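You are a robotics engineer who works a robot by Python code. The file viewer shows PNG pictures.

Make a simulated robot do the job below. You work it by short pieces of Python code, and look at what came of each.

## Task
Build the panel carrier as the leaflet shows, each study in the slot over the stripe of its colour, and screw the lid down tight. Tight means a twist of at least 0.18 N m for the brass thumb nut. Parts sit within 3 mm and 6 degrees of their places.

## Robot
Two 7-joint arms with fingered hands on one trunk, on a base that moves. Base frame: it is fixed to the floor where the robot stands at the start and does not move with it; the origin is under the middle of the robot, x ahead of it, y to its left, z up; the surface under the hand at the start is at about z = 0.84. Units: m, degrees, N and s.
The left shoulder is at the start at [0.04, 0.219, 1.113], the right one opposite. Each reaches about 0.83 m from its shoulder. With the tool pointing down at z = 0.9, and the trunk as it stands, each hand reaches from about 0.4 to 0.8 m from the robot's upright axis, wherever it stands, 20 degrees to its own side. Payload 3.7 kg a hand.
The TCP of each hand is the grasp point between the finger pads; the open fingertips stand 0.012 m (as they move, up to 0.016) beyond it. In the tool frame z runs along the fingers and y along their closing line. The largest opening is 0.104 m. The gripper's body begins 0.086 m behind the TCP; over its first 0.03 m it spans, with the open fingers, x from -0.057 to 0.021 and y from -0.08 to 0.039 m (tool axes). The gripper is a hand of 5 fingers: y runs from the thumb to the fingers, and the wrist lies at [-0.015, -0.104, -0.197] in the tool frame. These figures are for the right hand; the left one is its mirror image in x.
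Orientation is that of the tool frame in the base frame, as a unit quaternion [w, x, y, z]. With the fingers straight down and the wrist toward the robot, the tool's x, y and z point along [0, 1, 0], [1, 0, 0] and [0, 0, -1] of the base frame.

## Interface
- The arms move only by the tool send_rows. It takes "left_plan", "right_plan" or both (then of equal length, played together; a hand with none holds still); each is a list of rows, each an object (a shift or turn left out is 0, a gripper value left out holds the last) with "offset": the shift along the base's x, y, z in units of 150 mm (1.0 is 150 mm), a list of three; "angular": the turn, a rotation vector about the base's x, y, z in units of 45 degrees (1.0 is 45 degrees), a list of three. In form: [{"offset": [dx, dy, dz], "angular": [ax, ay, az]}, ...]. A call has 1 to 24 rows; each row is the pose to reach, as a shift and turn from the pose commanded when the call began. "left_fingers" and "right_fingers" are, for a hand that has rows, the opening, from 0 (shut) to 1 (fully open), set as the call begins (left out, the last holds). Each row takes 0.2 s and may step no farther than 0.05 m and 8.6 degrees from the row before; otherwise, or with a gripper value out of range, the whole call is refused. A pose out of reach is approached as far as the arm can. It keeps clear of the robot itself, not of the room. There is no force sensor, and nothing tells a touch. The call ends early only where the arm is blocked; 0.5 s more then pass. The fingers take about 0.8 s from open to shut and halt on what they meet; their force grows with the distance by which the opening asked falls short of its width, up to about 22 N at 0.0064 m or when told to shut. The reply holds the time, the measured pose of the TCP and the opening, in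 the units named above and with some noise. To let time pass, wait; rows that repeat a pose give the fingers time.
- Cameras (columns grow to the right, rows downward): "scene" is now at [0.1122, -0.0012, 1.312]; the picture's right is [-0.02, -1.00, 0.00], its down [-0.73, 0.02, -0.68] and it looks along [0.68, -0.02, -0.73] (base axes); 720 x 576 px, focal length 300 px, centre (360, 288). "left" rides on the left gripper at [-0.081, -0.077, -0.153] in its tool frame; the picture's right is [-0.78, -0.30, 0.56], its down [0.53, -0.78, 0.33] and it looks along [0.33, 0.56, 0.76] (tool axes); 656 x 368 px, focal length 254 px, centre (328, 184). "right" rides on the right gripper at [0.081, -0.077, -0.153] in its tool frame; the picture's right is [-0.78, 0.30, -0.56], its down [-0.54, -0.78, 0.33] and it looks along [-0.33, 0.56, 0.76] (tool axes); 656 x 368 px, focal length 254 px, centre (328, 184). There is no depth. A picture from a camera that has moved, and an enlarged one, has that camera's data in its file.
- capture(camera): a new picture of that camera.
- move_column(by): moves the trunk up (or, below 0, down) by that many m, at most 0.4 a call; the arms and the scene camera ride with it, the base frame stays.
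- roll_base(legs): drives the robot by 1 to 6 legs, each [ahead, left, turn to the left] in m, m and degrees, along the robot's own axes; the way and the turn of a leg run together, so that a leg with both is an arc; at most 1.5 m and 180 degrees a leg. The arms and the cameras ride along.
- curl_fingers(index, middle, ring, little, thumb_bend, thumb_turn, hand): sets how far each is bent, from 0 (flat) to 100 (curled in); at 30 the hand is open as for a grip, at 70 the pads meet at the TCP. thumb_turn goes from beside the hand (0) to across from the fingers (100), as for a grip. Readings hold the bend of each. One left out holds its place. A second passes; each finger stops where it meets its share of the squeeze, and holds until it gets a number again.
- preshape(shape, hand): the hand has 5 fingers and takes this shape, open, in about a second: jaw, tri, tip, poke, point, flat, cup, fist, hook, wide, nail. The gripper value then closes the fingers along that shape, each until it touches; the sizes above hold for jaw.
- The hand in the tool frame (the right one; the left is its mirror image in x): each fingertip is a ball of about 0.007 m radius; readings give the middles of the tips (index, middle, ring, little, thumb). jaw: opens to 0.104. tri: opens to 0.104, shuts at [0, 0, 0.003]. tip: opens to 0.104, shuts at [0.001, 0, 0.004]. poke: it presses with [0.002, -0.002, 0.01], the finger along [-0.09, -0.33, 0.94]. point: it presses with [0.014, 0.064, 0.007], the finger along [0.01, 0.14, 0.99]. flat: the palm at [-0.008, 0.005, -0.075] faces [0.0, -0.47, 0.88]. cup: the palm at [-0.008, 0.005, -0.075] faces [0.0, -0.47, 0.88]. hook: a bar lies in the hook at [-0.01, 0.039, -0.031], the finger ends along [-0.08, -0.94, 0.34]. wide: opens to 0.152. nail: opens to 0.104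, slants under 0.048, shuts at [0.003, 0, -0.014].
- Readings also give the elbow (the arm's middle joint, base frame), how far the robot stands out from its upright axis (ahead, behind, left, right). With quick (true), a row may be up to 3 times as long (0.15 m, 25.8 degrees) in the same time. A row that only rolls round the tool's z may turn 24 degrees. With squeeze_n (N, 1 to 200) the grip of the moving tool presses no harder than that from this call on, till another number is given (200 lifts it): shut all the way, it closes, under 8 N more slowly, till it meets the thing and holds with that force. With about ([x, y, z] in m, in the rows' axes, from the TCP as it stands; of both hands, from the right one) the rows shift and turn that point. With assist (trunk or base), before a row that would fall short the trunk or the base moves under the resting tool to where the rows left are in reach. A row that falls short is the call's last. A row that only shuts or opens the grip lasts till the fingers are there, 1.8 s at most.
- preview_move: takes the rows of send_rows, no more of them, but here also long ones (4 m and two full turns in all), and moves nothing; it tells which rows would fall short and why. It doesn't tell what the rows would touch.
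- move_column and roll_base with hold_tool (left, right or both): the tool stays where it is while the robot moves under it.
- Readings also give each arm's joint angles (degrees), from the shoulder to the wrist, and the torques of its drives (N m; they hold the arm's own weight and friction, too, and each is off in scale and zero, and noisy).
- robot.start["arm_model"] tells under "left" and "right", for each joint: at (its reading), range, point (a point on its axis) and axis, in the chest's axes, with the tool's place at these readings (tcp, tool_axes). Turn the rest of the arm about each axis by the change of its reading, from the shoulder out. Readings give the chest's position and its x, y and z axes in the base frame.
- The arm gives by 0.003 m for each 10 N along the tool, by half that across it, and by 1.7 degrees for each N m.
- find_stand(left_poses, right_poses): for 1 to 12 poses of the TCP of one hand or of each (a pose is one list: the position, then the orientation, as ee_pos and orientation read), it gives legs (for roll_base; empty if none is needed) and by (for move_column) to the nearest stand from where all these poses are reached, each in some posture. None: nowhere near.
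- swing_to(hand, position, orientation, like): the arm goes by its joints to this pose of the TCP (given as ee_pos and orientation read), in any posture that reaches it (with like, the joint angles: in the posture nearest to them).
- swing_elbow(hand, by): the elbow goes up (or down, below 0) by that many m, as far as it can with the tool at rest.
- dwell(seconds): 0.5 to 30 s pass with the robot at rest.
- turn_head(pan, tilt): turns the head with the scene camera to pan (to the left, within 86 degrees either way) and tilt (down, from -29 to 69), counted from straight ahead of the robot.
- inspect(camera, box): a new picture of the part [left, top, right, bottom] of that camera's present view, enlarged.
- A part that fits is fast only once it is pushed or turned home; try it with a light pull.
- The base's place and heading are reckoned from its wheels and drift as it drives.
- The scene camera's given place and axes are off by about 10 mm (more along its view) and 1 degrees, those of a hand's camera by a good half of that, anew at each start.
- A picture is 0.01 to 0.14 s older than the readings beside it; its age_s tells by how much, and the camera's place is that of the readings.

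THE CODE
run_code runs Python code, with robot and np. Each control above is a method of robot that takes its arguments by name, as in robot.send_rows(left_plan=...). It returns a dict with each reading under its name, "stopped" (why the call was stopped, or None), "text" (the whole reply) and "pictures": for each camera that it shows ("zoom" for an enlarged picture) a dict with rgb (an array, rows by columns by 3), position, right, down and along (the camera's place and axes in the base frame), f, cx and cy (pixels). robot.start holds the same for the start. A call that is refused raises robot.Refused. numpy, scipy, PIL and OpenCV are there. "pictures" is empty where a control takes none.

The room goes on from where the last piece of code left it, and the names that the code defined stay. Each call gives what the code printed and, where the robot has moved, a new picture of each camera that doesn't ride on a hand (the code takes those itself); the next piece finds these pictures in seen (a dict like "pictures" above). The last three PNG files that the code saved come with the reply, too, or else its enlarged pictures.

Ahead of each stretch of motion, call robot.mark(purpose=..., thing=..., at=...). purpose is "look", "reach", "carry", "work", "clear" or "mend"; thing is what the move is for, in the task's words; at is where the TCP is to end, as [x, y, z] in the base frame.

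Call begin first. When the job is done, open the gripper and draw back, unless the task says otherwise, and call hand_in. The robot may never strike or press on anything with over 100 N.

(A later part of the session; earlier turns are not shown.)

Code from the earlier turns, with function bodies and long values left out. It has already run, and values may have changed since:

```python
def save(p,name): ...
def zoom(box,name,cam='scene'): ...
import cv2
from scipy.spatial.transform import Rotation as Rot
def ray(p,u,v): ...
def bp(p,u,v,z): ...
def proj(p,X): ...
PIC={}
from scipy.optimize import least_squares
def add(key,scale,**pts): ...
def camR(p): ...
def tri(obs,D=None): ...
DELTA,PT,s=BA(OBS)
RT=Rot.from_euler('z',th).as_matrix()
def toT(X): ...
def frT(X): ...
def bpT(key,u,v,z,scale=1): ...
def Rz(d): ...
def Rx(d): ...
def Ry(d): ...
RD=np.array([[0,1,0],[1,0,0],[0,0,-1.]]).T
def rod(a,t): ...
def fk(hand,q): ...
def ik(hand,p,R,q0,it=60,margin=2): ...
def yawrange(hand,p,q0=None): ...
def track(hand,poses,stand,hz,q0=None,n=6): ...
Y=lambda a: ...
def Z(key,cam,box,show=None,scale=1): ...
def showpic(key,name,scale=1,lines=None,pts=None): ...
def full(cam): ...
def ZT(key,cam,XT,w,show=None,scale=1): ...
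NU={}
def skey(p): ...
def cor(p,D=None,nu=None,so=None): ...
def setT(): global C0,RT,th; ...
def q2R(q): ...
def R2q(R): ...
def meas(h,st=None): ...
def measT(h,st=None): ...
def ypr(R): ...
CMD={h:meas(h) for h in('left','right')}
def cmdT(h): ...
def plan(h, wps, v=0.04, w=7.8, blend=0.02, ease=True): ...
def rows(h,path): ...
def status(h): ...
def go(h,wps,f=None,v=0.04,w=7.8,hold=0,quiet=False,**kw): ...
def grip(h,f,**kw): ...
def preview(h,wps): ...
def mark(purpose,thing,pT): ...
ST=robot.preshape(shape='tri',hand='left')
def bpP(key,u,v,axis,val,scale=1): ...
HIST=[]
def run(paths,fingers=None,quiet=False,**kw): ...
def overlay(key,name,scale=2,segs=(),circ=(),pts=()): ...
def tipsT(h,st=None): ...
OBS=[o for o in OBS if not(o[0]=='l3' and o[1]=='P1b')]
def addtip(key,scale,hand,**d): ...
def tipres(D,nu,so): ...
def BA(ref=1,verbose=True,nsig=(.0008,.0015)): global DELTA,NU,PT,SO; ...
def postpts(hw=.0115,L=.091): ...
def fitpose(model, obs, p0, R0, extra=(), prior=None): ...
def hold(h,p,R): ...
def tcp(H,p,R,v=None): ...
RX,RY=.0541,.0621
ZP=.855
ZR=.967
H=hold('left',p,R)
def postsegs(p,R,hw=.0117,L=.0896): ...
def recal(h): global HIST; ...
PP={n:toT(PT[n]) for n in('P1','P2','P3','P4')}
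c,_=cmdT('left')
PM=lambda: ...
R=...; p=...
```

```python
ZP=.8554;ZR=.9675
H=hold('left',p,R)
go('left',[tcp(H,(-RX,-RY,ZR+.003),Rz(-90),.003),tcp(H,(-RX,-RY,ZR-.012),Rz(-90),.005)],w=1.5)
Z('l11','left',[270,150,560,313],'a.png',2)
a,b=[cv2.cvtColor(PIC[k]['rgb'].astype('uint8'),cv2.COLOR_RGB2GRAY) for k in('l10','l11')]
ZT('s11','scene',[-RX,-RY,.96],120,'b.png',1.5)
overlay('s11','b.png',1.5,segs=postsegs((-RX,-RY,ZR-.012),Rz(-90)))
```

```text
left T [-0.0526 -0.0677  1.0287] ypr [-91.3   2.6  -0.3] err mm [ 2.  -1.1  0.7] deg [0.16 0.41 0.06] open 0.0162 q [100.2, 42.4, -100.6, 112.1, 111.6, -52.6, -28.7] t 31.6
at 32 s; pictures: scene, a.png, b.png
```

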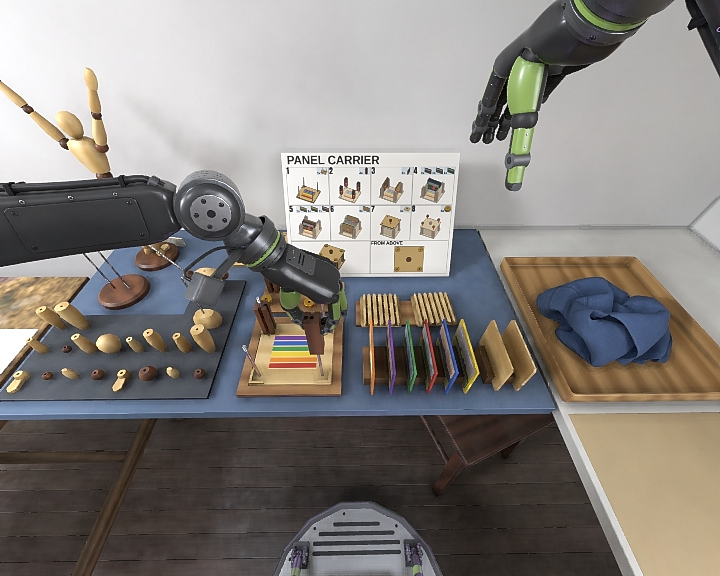

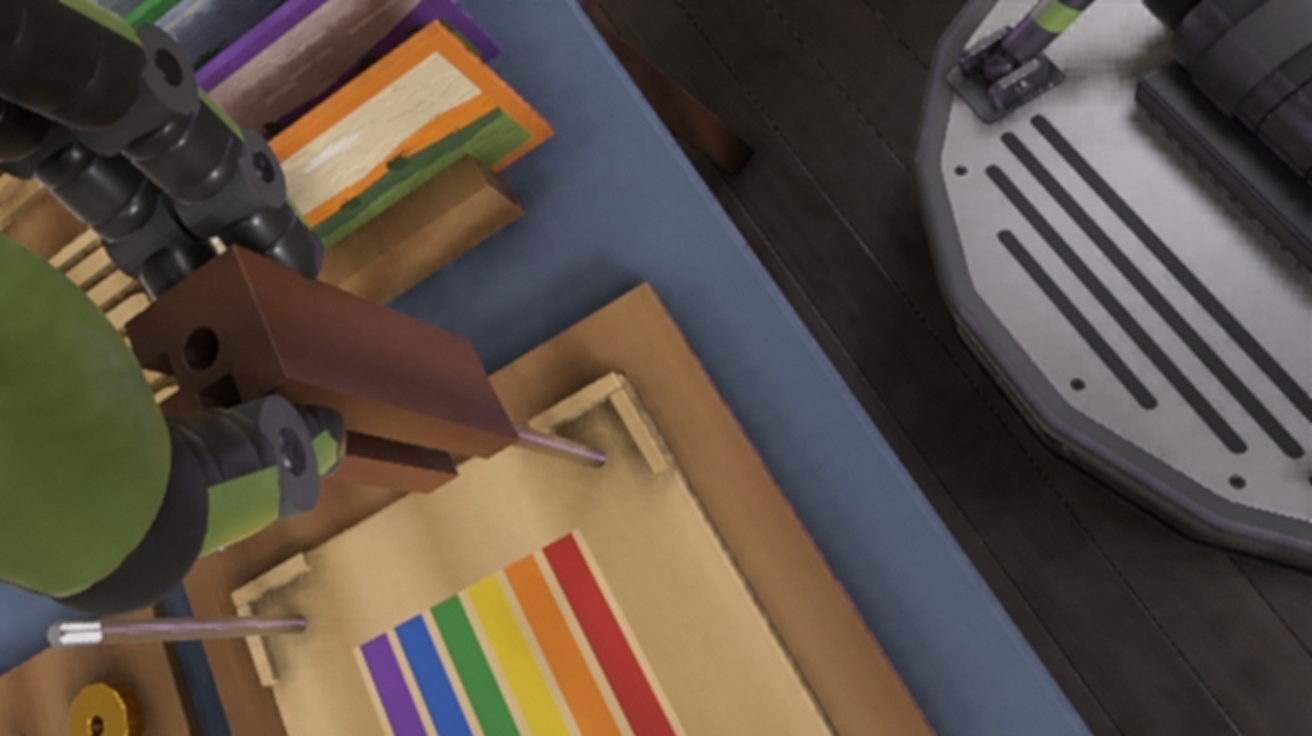

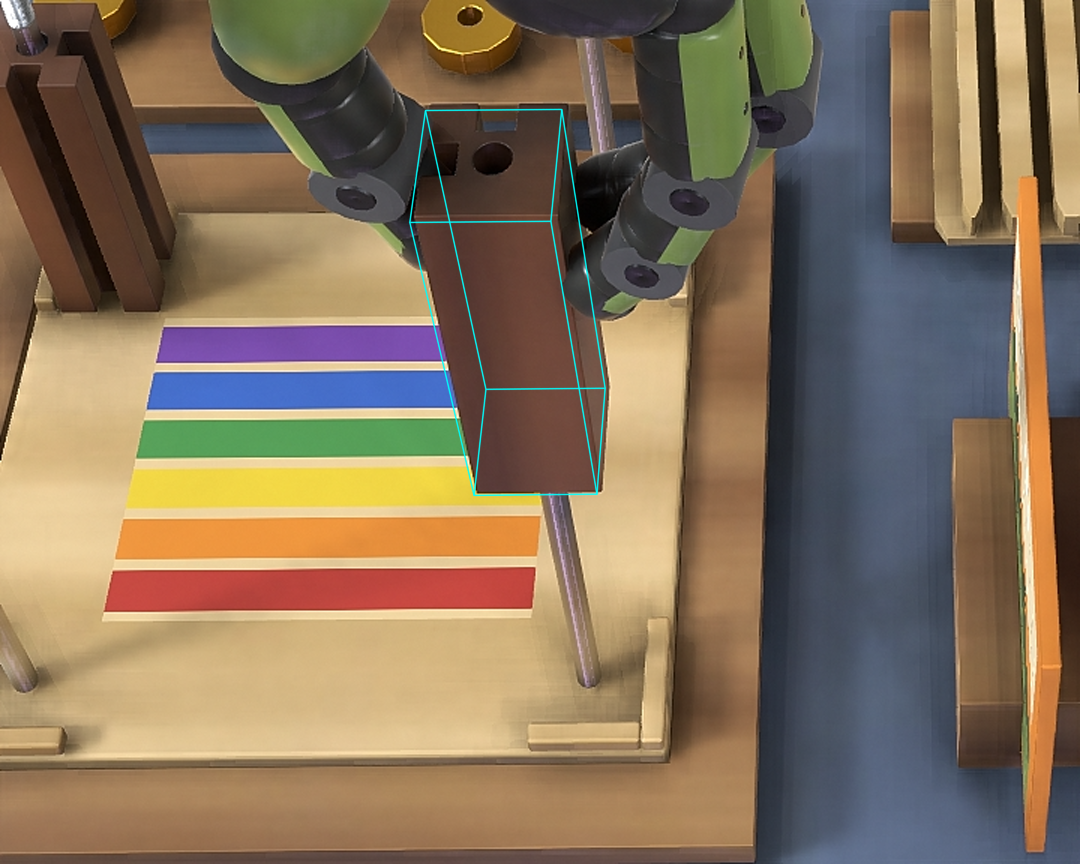

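```python
go('left',[tcp(H,(-RX,-RY,ZP+.012),Rz(-90),.02),tcp(H,(-RX,-RY,ZP-.0005),Rz(-90),.006)])
Z('l12','left',[270,150,560,313],'a.png',2)
mark('clear','corner post',[-RX,-RY,.995])
grip('left',.48); c,Rc=cmdT('left')
mark('reach','corner post',[PP['P2'][0],PP['P2'][1],.922])
go('left',[(c+[0,0,.065],None,.03),((.10,-.01,1.01),Y(-25)),((PP['P2'][0],PP['P2'][1],.975),Y(0)),((PP['P2'][0],PP['P2'][1],.922),Y(0),.02)])
ZT('l13','left',[.18,.025,.92],200,'c.png',2)
ZT('s13','scene',[0,0,.9],140,'b.png',1.5)
overlay('s13','b.png',1.5,segs=postsegs((-RX,-RY,ZP),Rz(90)))
preview('left',[((.182,.025,1.05),Y(0)),((.055,.063,1.05),Y(-90)),tcp(H,(-RX,RY,ZR+.008),Rz(-178)),tcp(H,(-RX,RY,ZP),Rz(-178))])
```

```text
left T [-0.0541 -0.0682  0.9274] ypr [-91.3   2.6   0.1] err mm [ 0.5 -1.6  0. ] deg [0.22 0.06 0.06] open 0.016 q [89.6, 40.6, -107.5, 109.8, 100.9, -42.1, -30.9] t 33.5
left T [-0.0539 -0.0681  0.927 ] ypr [-91.2   2.6   0.1] err mm [ 0.7 -1.5 -0.4] deg [0.22 0.05 0.17] open 0.0511 q [89.6, 40.6, -107.5, 109.7, 100.9, -42.1, -30.9] t 35.0
left T [0.1809 0.0244 0.9207] ypr [-0.3  0.2 -0.3] err mm [ 0.2 -0.8 -1.3] deg [-0.3   0.2  -0.31] open 0.051 q [93.3, 29.4, -114.8, 79.9, 60.1, -47.5, 69.0] t 39.1
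every row is in reach
left fingertips at the last pose, as now bent (base frame): [[0.392, 0.278, 0.922], [0.397, 0.262, 0.922], [0.437, 0.256, 0.983], [0.442, 0.246, 0.99], [0.458, 0.288, 0.927]]
at 39 s; pictures: scene, a.png, c.png, b.png
```

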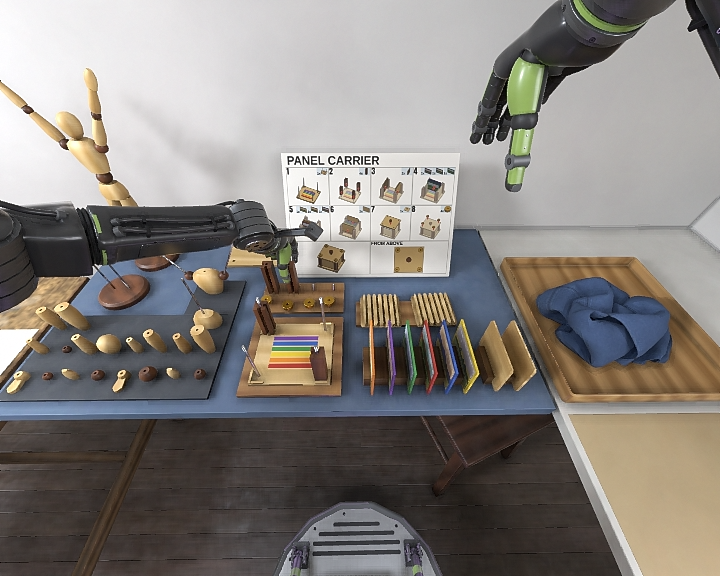

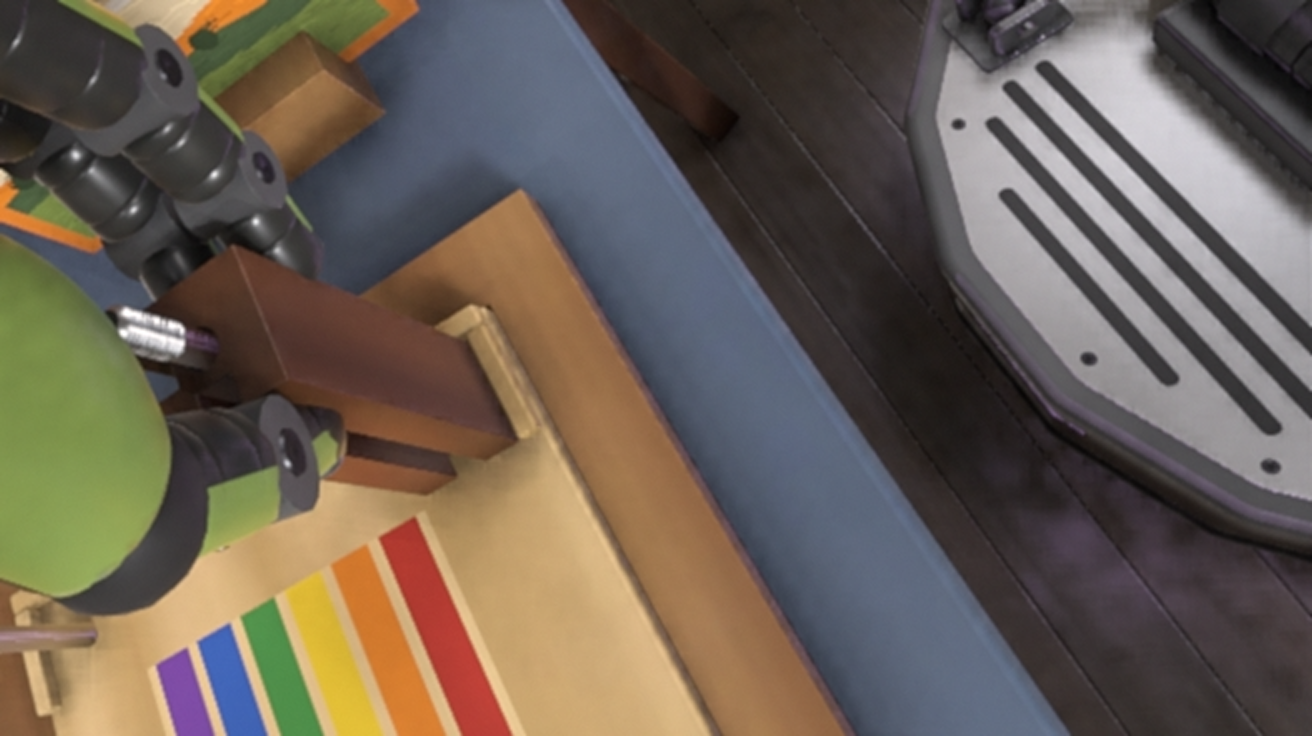

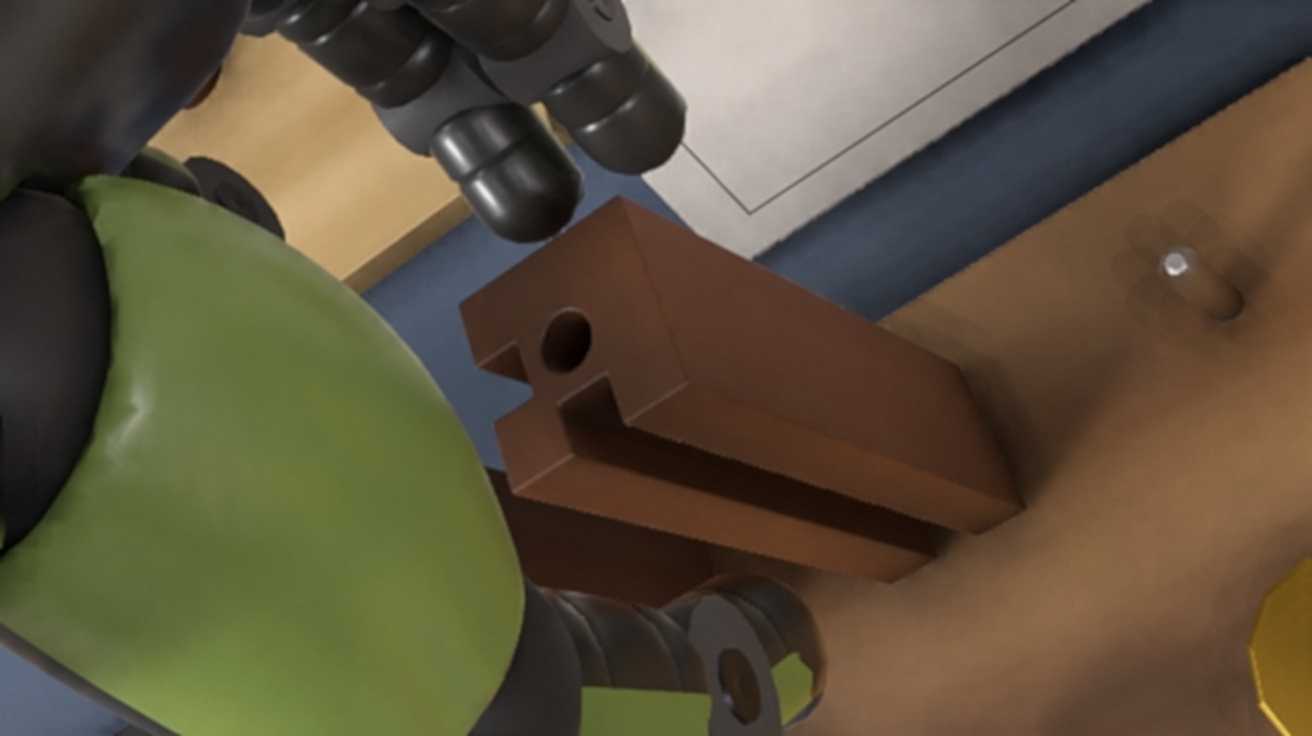

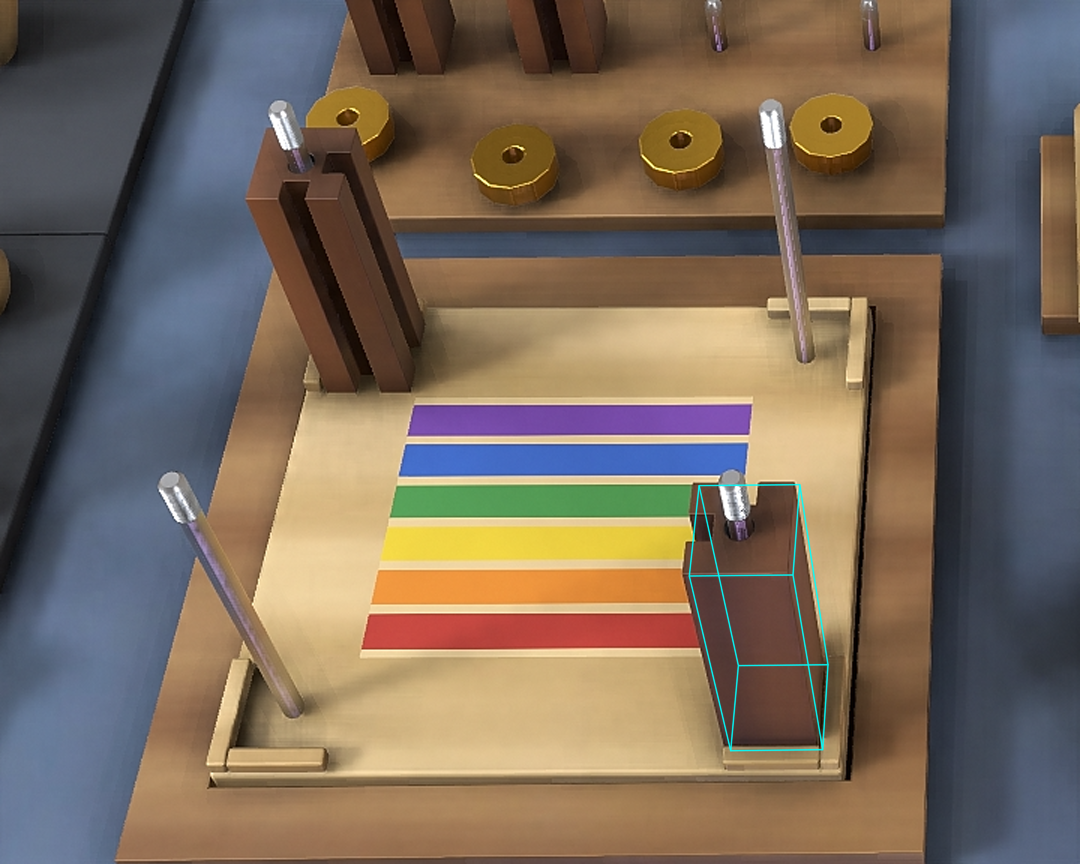

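```python
grip('left',0,squeeze_n=12)
c,_=cmdT('left')
mark('carry','corner post',[-RX,RY,.93])
go('left',[(c+[0,0,.032],None,.02),(c+[-.025,-.005,.128],Y(-15)),((.04,.03,1.052),Y(-95)),tcp(H,(-RX,RY,ZR+.008),Rz(-180))])
Z('l14','left',[270,150,560,313],'a.png',2)
ZT('s14','scene',[-RX,RY,.97],130,'b.png',1.5)
```

```text
left T [0.1811 0.0242 0.9209] ypr [-0.3  0.  -0.3] err mm [ 0.5 -1.  -1.1] deg [-0.32  0.04 -0.31] open 0.0212 q [93.3, 29.4, -114.7, 79.9, 60.1, -47.5, 69.1] t 41.0
left T [-0.058   0.0624  1.048 ] ypr [178.7   2.3   0.1] err mm [ 0.6 -0.2  0. ] deg [0.04 0.15 0.12] open 0.0162 q [98.4, 38.5, -96.2, 94.0, 125.4, -108.2, -121.9] t 47.3
at 47 s; pictures: scene, a.png, b.png
```

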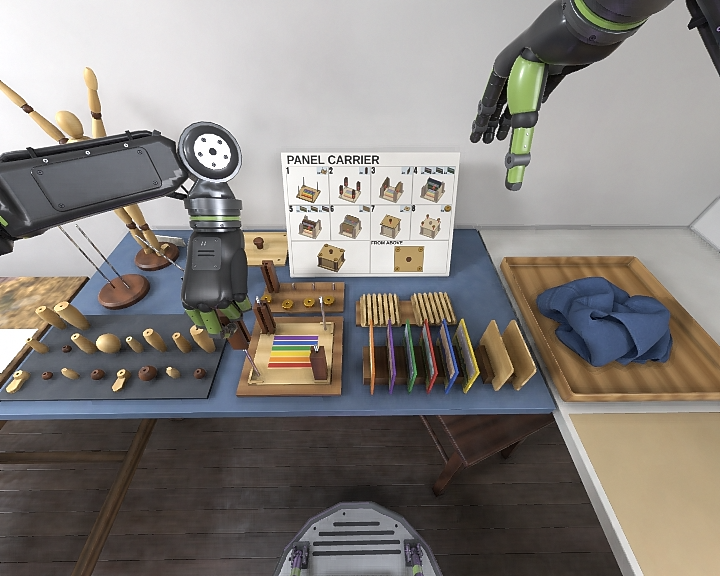

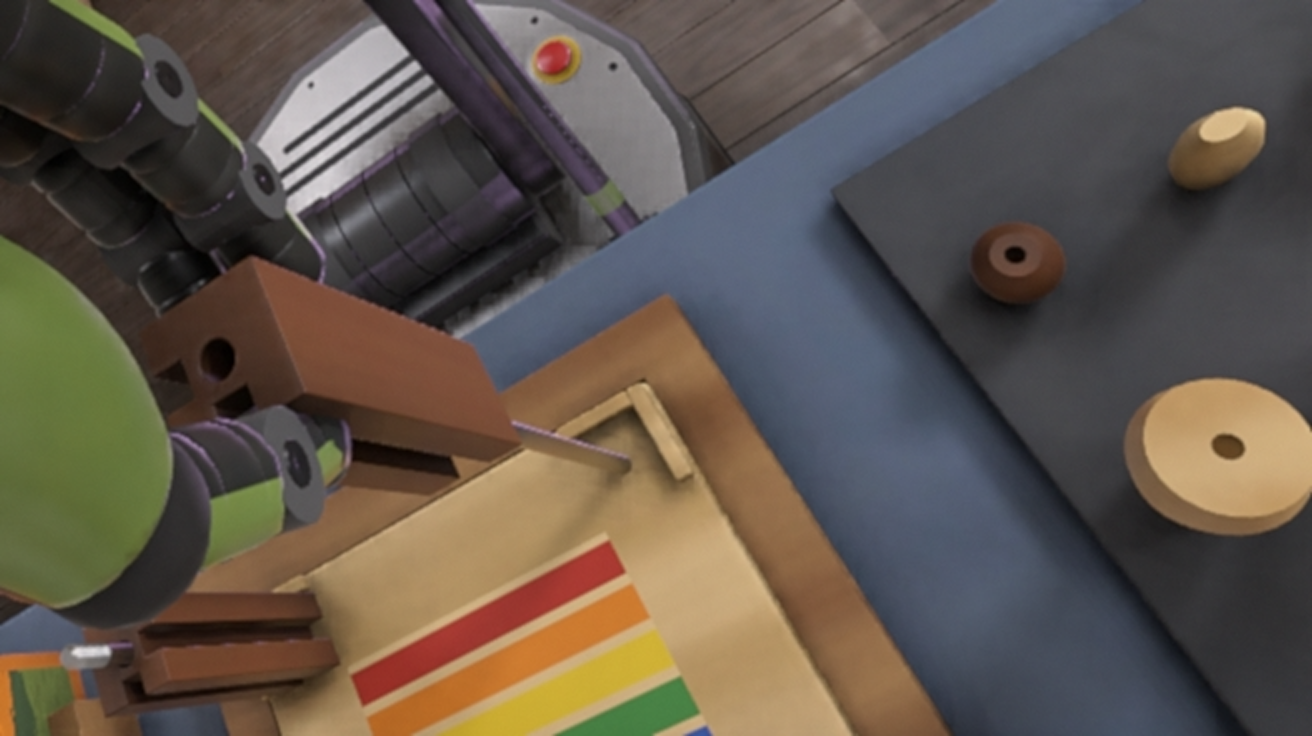

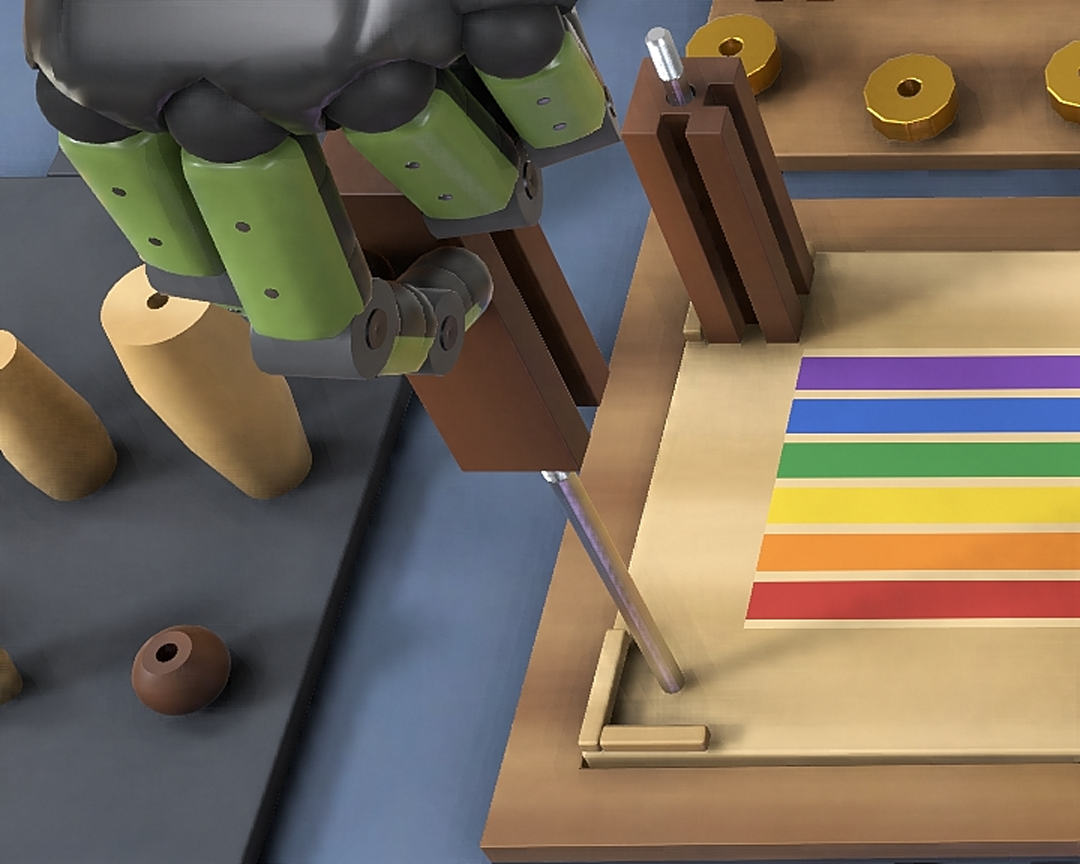

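```python
def reg(key,scale,sig=(.001,.002),**pts):
    p=PIC[key]; k=skey(p)
    X=np.array([PT[n] if isinstance(n,str) and n in PT else None for n in pts]); uv=np.array(list(pts.values()))/scale
    def f(x):
        x=x*.001; return np.r_[((proj(cor(p,None,{k:x}),X)-uv)/.6).ravel(),x[:3]/sig[0],x[3:]/sig[1]]
    s=least_squares(f,np.zeros(6),loss='soft_l1'); NU[k]=s.x*.001; print('reg',key,s.x.round(1),'res',(s.fun[:-6]*.6).round(1))
reg('l14',2,rNL=(609,541),rNR=(351,675),bFL=(625,464),tFR=(68,657))
reg('s14',1.5,pFL=(803,357),rNL=(746,619),bFL=(672,686),tBL=(657,34))
p,R=fitpose(PM,{'l14':(2,dict(c=(252,256),b=(305,393),h=(217,358),cb=(471,343),bb=(523,444),ab=(432,495))),'s14':(1.5,dict(cb=(462,470),db=(580,471),ab=(609,374)))},np.array([-RX,RY,.975]),Rz(180))
print(hold('left',p,R))
```

```text
reg l14 [-0.8 -0.5 -0.2 -0.  -1.  -1.7] res [ 0.3 -0.7  0.8  0.9 -1.4 -0.1 -0.3  0. ]
reg s14 [ 0.2  0.2  0.2 -0.   0.1 -2.7] res [-0.5  0.   0.1  0.4  0.8 -0.4 -0.1 -0. ]
fit p [-0.054   0.0613  0.973 ] rot xyz deg vs nominal [-0.66  1.55 -1.22] extra [] sd mm [0.15 0.14 0.24] deg [0.16 0.18 0.41]
 res [-0.5  0.3  0.  -0.8  0.4  0.7  1.5  0.6 -0.  -0.5 -0.9 -0.7  0.3  0.3 -0.6  0.1  0.4 -0.7]
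('left', array([ 0.001 , -0.0015,  0.0751]), array([[ 0.0028,  1.    , -0.009 ],
       [ 0.9976, -0.0035, -0.0691],
       [-0.0691, -0.0088, -0.9976]]))
at 47 s; pictures: none, as the robot has not moved
```

```python
def slip(k0,k1,box,scale=2,m=25):
    a,b=[cv2.GaussianBlur(cv2.cvtColor(PIC[k]['rgb'].astype('uint8'),cv2.COLOR_RGB2GRAY),(0,0),1).astype('float32') for k in(k0,k1)]
    a,b=[np.hypot(cv2.Sobel(x,cv2.CV_32F,1,0),cv2.Sobel(x,cv2.CV_32F,0,1)) for x in(a,b)]
    l,t,r,bt=[int(v/scale) for v in box]; T=a[t:bt,l:r]; l0=max(l-m,0);t0=max(t-m,0)
    res=cv2.matchTemplate(b[t0:bt+m,l0:r+m],T,cv2.TM_CCOEFF_NORMED); _,mx,_,loc=cv2.minMaxLoc(res)
    d=np.array([loc[0]+l0-l,loc[1]+t0-t]); print('slip px',d,'score %.2f'%mx); return np.linalg.norm(d),mx
H=hold('left',p,R)
go('left',[tcp(H,(-RX,RY,ZR+.003),Rz(180),.003),tcp(H,(-RX,RY,ZR-.012),Rz(180),.005)],w=1.5)
Z('l15','left',[270,150,560,313],'a.png',2)
d,sc=slip('l14','l15',(185,310,330,400))
if d<4 and sc>.5:
    go('left',[tcp(H,(-RX,RY,ZP+.012),Rz(180),.02),tcp(H,(-RX,RY,ZP-.0005),Rz(180),.006)])
    Z('l16','left',[270,150,560,313],'a.png',2)
ZT('s16','scene',[-RX,RY,.9],130,'b.png',1.5)
```

```text
left T [-0.0607  0.0631  1.0297] ypr [179.8   3.8  -0.7] err mm [ 0.   0.6 -0.7] deg [ 0.2   0.19 -0.03] open 0.0162 q [99.0, 38.9, -100.2, 96.3, 123.9, -103.6, -121.5] t 48.7
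slip px [ 0 -1] score 0.96
left T [-0.061   0.0626  0.9299] ypr [179.8   3.8  -0.7] err mm [-0.2  0.1  0.1] deg [ 0.2   0.19 -0.03] open 0.0148 q [88.6, 37.4, -104.2, 93.9, 114.7, -94.8, -125.6] t 50.8
at 51 s; pictures: scene, a.png, b.png
```

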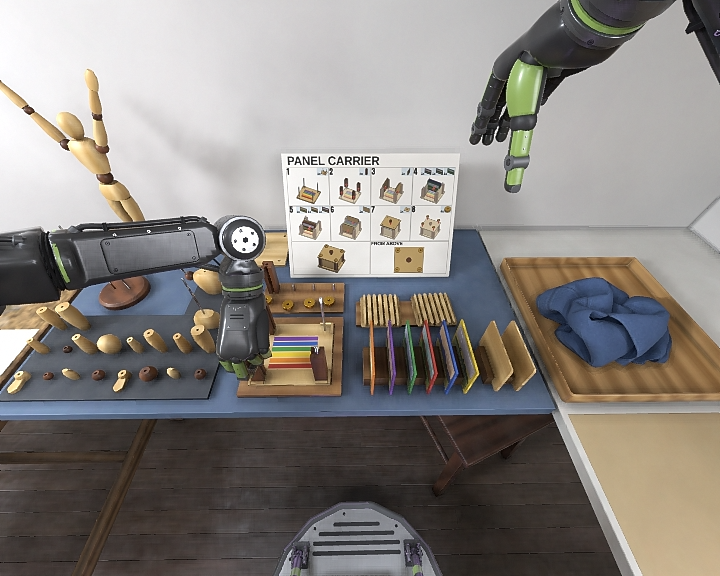

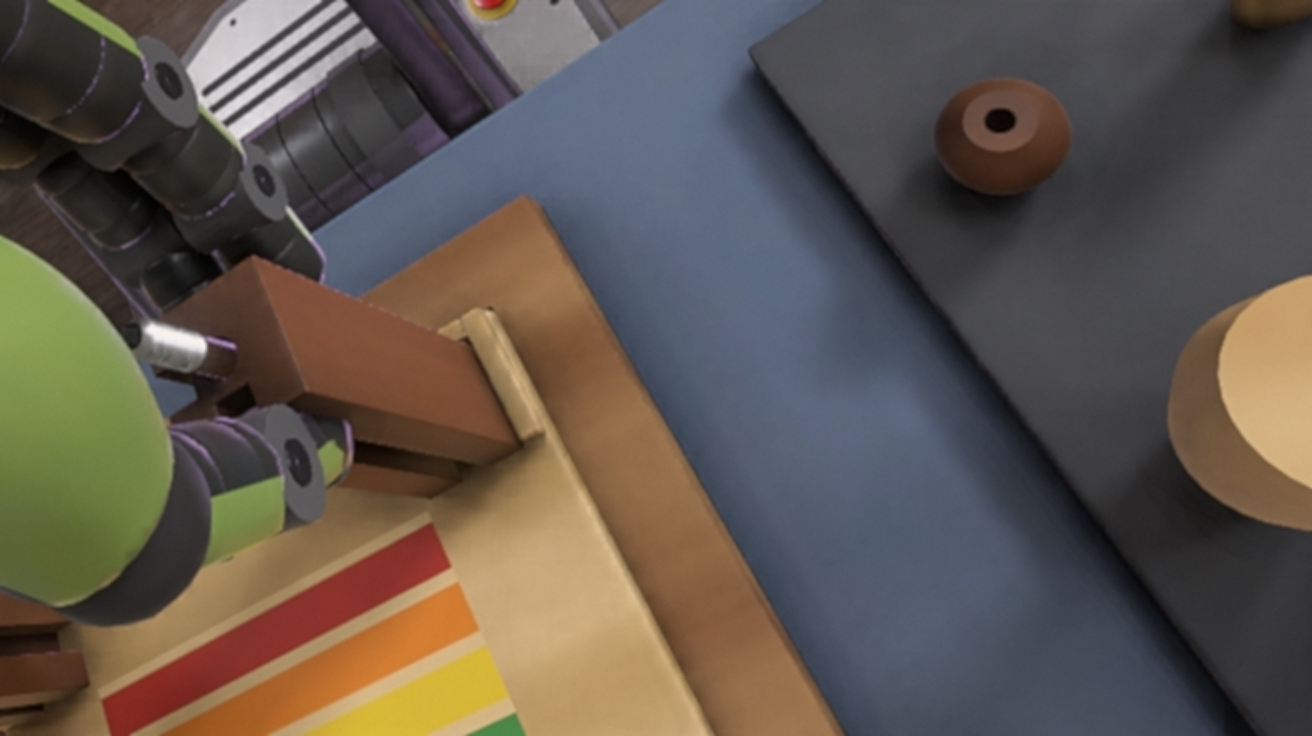

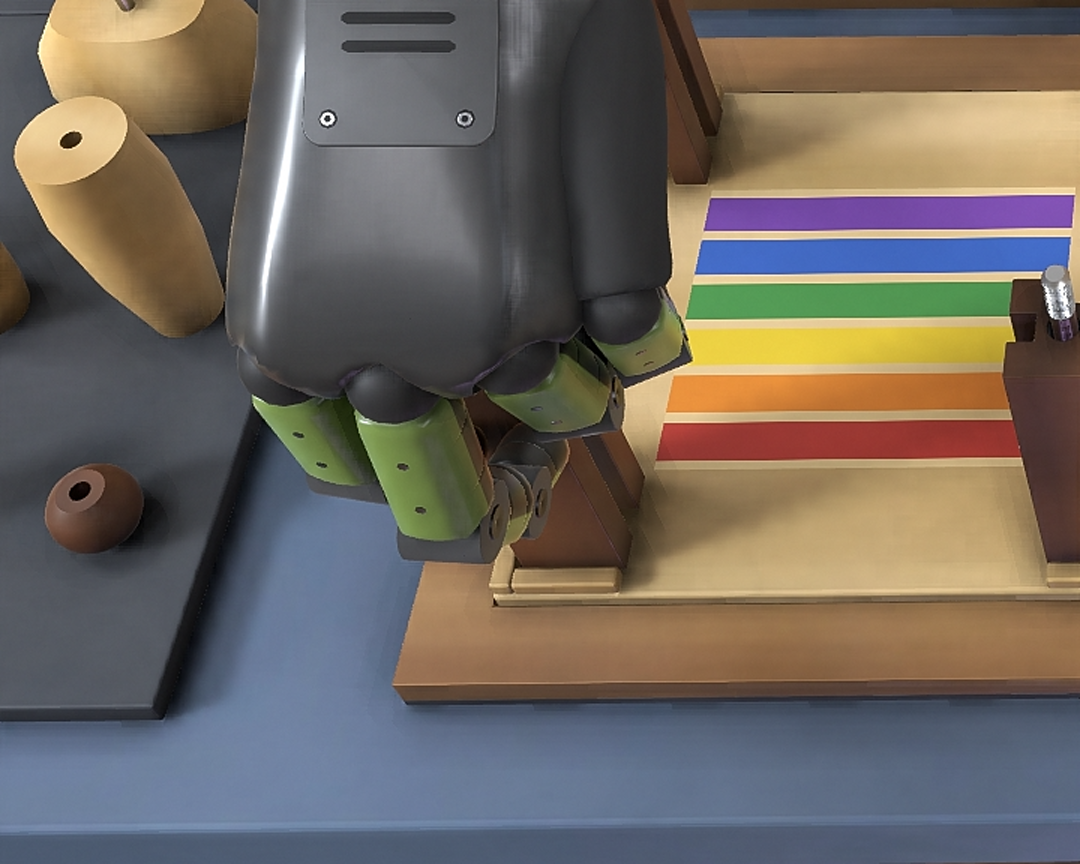

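```python
MR=toT(tri([(k,u,v) for k,m,u,v in OBS if m=='mrod'])); MB=toT(PT['ball']); print(MR,MB)
def handmodel(h,op=0.104,curl=True):
    S=[]; y=op/2+.007
    def cap(a,b,r,n=5):
        for t in np.linspace(0,1,n): S.append(list(np.array(a)*(1-t)+np.array(b)*t)+[r])
    for i,x in enumerate((.008,-.01,-.028,-.044)):
        if i<2 or not curl:
            k=(x*1.1,.035+.45*(y-.007)*.9-.002*i,-.045-(.012 if i==3 else 0)); cap((x,y,.004-(.02 if i==3 else 0)),k,.009); cap(k,(x*1.1,.03,-.09),.011)
        else:
            cap((x,.03,-.085),(x,.012,-.04),.011); cap((x,.012,-.04),(x*.88,-.006,-.055),.01)
    cap((0,-y,.003),(0,-.025-.55*y,-.04),.01); cap((0,-.025-.55*y,-.04),(.004,-.055,-.09),.016)
    for x in(-.04,-.018,.004):
        cap((x,.022,-.10),(x,-.035,-.11),.018); cap((x,.012,-.115),(x*.6-.006,-.05,-.15),.02)
    cap((-.015,-.06,-.14),(-.015,-.104,-.197),.04); cap((-.015,-.104,-.197),(-.015,-.137,-.241),.045,2)
    cap((.081,-.077,-.153),(.085,-.09,-.17),.028,2); cap((.085,-.09,-.17),(0,-.1,-.19),.012)
    S=np.array(S)
    if h=='left': S[:,0]*=-1
    return S
def handpts(h,p,R,**k):
    S=handmodel(h,**k); return np.array(p)+S[:,:3]@R.T,S[:,3]
def segd(X,a,b):
    a=np.array(a);b=np.array(b);t=np.clip((X-a)@(b-a)/((b-a)@(b-a)),0,1); return np.linalg.norm(X-a-t[:,None]*(b-a),axis=1)
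def boxd(X,lo,hi,R=None,o=None):
    if R is not None: X=(X-o)@R
    d=np.maximum(np.array(lo)-X,X-np.array(hi)); return np.linalg.norm(np.maximum(d,0),axis=1)+np.minimum(d.max(1),0)
LB=bpP('S1',289,276,2,.84); LTp=toT(tri([('S0',177,97),('S1',281,153)])); print(LB,LTp,bpP('S1',451,276,2,.84))
la=np.degrees(np.arctan2(LTp[0]-LB[0],LTp[2]-LB[2])); print('lean',la)
OB={'mrod':lambda X:segd(X,MB,MR)-.003,
 'leaf':lambda X:boxd(X,(0,-.43,0),(.006,0,.305),Ry(la),np.array([LB[0],.046,.84])),
 'rods':lambda X:np.min([segd(X,(a*RX,b*RY,.85),(a*RX,b*RY,ZR-.002)) for a in(-1,1) for b in(-1,1)],0)-.003,
 'posts':lambda X:np.min([boxd(X,(a*RX-.012,b*RY-.012,.85),(a*RX+.012,b*RY+.012,.945)) for a in(-1,1) for b in(-1,1)],0),
 'studies':lambda X:boxd(X,(-.094,-.345,.84),(.023,-.157,.937)),
 'walls':lambda X:boxd(X,(-.095,-.444,.84),(.017,-.395,.943)),
 'mann':lambda X:boxd(X,(-.09,.16,.84),(.23,.7,.93)),
 'table':lambda X:X[:,2]-.84}
def clear(h,path,names=None,**k):
    out={}
    for i,(p,R) in enumerate(path):
        X,r=handpts(h,toT(p),RT.T@R,**k)
        for n in names or OB:
            d=(OB[n](X)-r).min()
            if n not in out or d<out[n][0]: out[n]=(d,i)
    print({n:(int(round(d*1000)),i) for n,(d,i) in out.items()},'of',len(path))
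c,Rc=cmdT('left'); RL=Rx(20)@RD; g=np.array([PP['P1'][0]-.0005,PP['P1'][1]-.0014,.921])
W=[(c+[0,0,.065],None,.03),((.02,.03,1.02),Y(-90)),((.14,.04,1.0),Rx(16)@Y(-12)),(g+[0,0,.05],RL),(g,RL,.02)]
clear('left',plan('left',W),op=.05)
preview('left',W)
```

```text
[0.1808 0.1233 1.0207] [0.1829 0.1861 0.9007]
[0.2402 0.0501 0.84  ] [0.395  0.0471 1.1016] [ 0.2369 -0.3868  0.84  ]
lean 30.609228635908195
{'mrod': (10, 26), 'leaf': (57, 29), 'rods': (12, 0), 'posts': (3, 0), 'studies': (134, 29), 'walls': (328, 29), 'mann': (62, 29), 'table': (66, 29)} of 30
every row is in reach
left fingertips at the last pose, as now bent (base frame): [[0.664, 0.351, 0.914], [0.66, 0.366, 0.92], [0.648, 0.354, 0.991], [0.643, 0.362, 1.0], [0.635, 0.349, 0.919]]
at 51 s; pictures: scene
```

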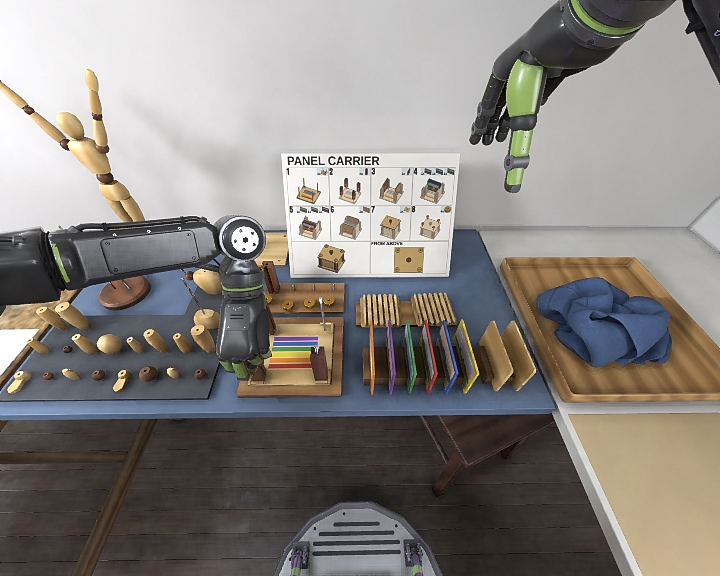

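```python
RL=Rx(23)@RD; g=np.array([PP['P1'][0]-.0005,PP['P1'][1]-.0015,.921])
W=[(c+[0,0,.065],None,.03),((.02,.03,1.02),Y(-90)),((.14,.04,1.0),Rx(19)@Y(-12)),(g+[0,-.004,.045],RL),(g+[0,0,.02],RL,.02),(g,RL,.02)]
clear('left',plan('left',W),op=.05)
mark('clear','corner post',[-RX,RY,.995])
grip('left',.48)
mark('reach','corner post',g)
go('left',W)
ZT('l17','left',[.18,.075,.92],240,'a.png',2)
overlay('l17','a.png',2,circ=[(t,.007) for t in tipsT('left')],segs=postsegs(PP['P1']-[0,0,.0896],np.eye(3)))
ZT('s17','scene',[.15,.07,.95],140,'b.png',1.5)
```

```text
{'mrod': (19, 26), 'leaf': (57, 28), 'rods': (12, 0), 'posts': (3, 0), 'studies': (125, 28), 'walls': (319, 28), 'mann': (65, 28), 'table': (65, 28)} of 29
left T [-0.0619  0.0621  0.9289] ypr [179.8   3.8  -0.7] err mm [-1.2 -0.4 -0.9] deg [ 0.2   0.19 -0.03] open 0.0501 q [88.6, 37.4, -104.2, 93.8, 114.7, -94.7, -125.6] t 52.5
left T [0.1802 0.0718 0.9209] ypr [-0.1  0.1 22.8] err mm [ 0.4 -2.  -0.1] deg [-0.19  0.12 -0.14] open 0.0498 q [96.1, 22.5, -122.8, 78.0, 54.4, -61.5, 67.1] t 59.4
at 59 s; pictures: scene, a.png, b.png
```

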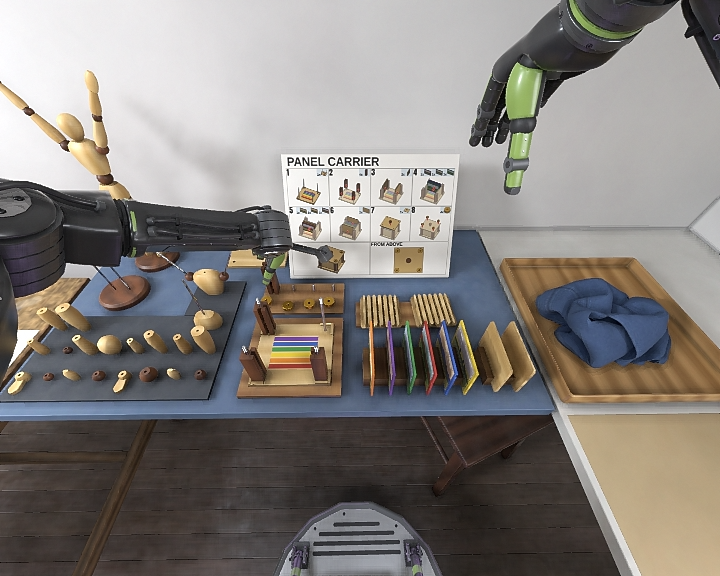

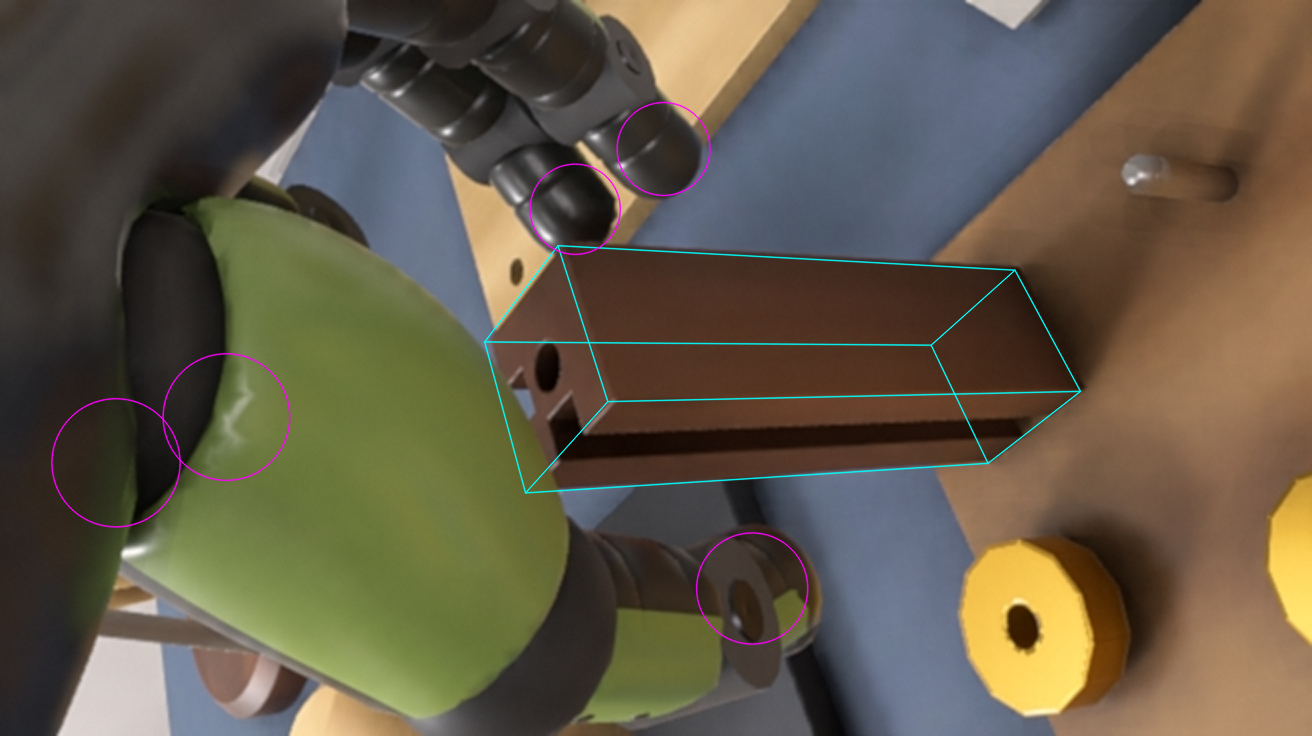

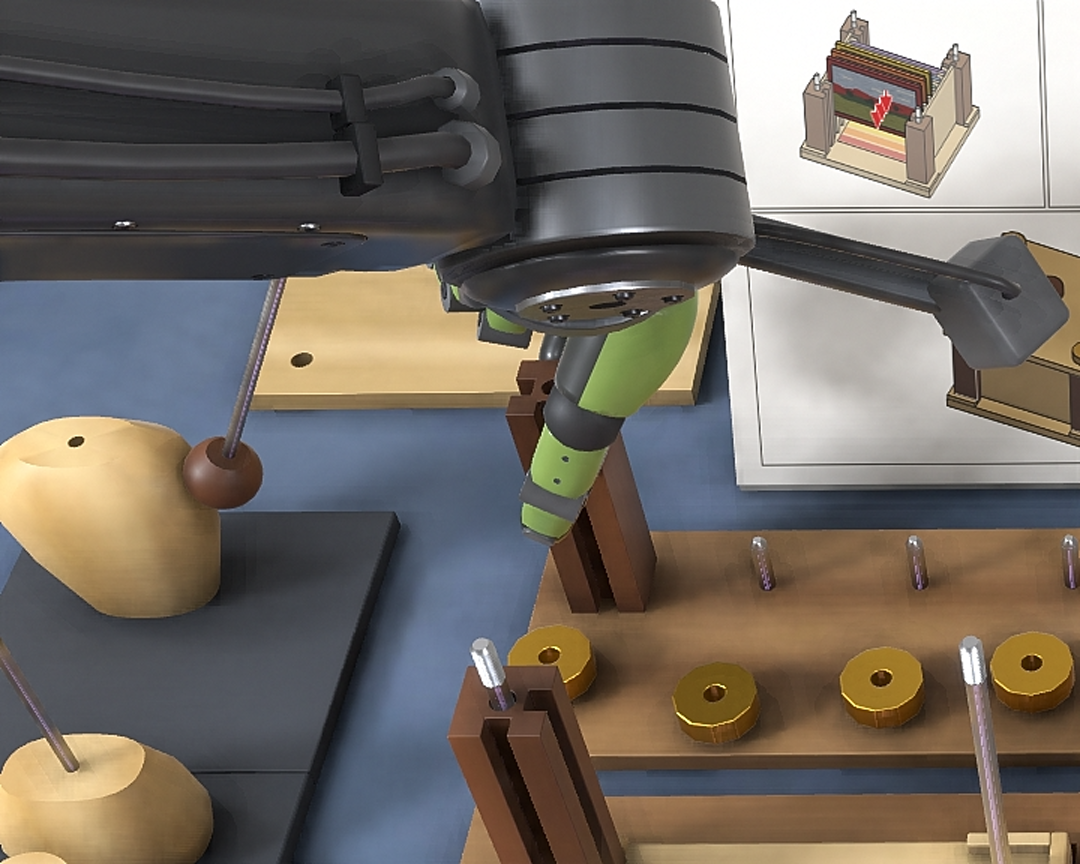

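```python
grip('left',0,squeeze_n=12)
c,_=cmdT('left'); H=hold('left',PP['P1']-[0,0,.0898],np.eye(3))
mark('carry','corner post',[RX,-RY,.93])
W=[(c+[0,0,.03],None,.02),(c+[-.02,-.04,.11],None),tcp(H,(RX+.03,-RY+.02,ZR+.012),Rz(0)),tcp(H,(RX,-RY,ZR+.010),Rz(0),.03)]
clear('left',plan('left',W),op=.02)
go('left',W)
Z('l18','left',[270,120,580,294],'a.png',2)
ZT('s18','scene',[RX,-RY,.97],130,'b.png',1.5)
```

```text
left T [0.1804 0.0716 0.9209] ypr [-0.1 -0.  22.6] err mm [ 0.6 -2.2 -0.1] deg [-0.35 -0.04 -0.08] open 0.016 q [96.1, 22.5, -122.9, 78.0, 54.3, -61.5, 67.2] t 61.3
{'mrod': (17, 1), 'leaf': (73, 0), 'rods': (58, 0), 'posts': (65, 0), 'studies': (132, 0), 'walls': (264, 8), 'mann': (66, 0), 'table': (75, 0)} of 9
left T [ 0.0547 -0.0636  1.0494] ypr [-0.1 -0.  22.6] err mm [ 1.1  0.  -0.4] deg [-0.35 -0.04 -0.08] open 0.0171 q [112.7, 12.5, -112.9, 102.0, 69.2, -86.6, 82.5] t 63.5
at 64 s; pictures: scene, a.png, b.png
```

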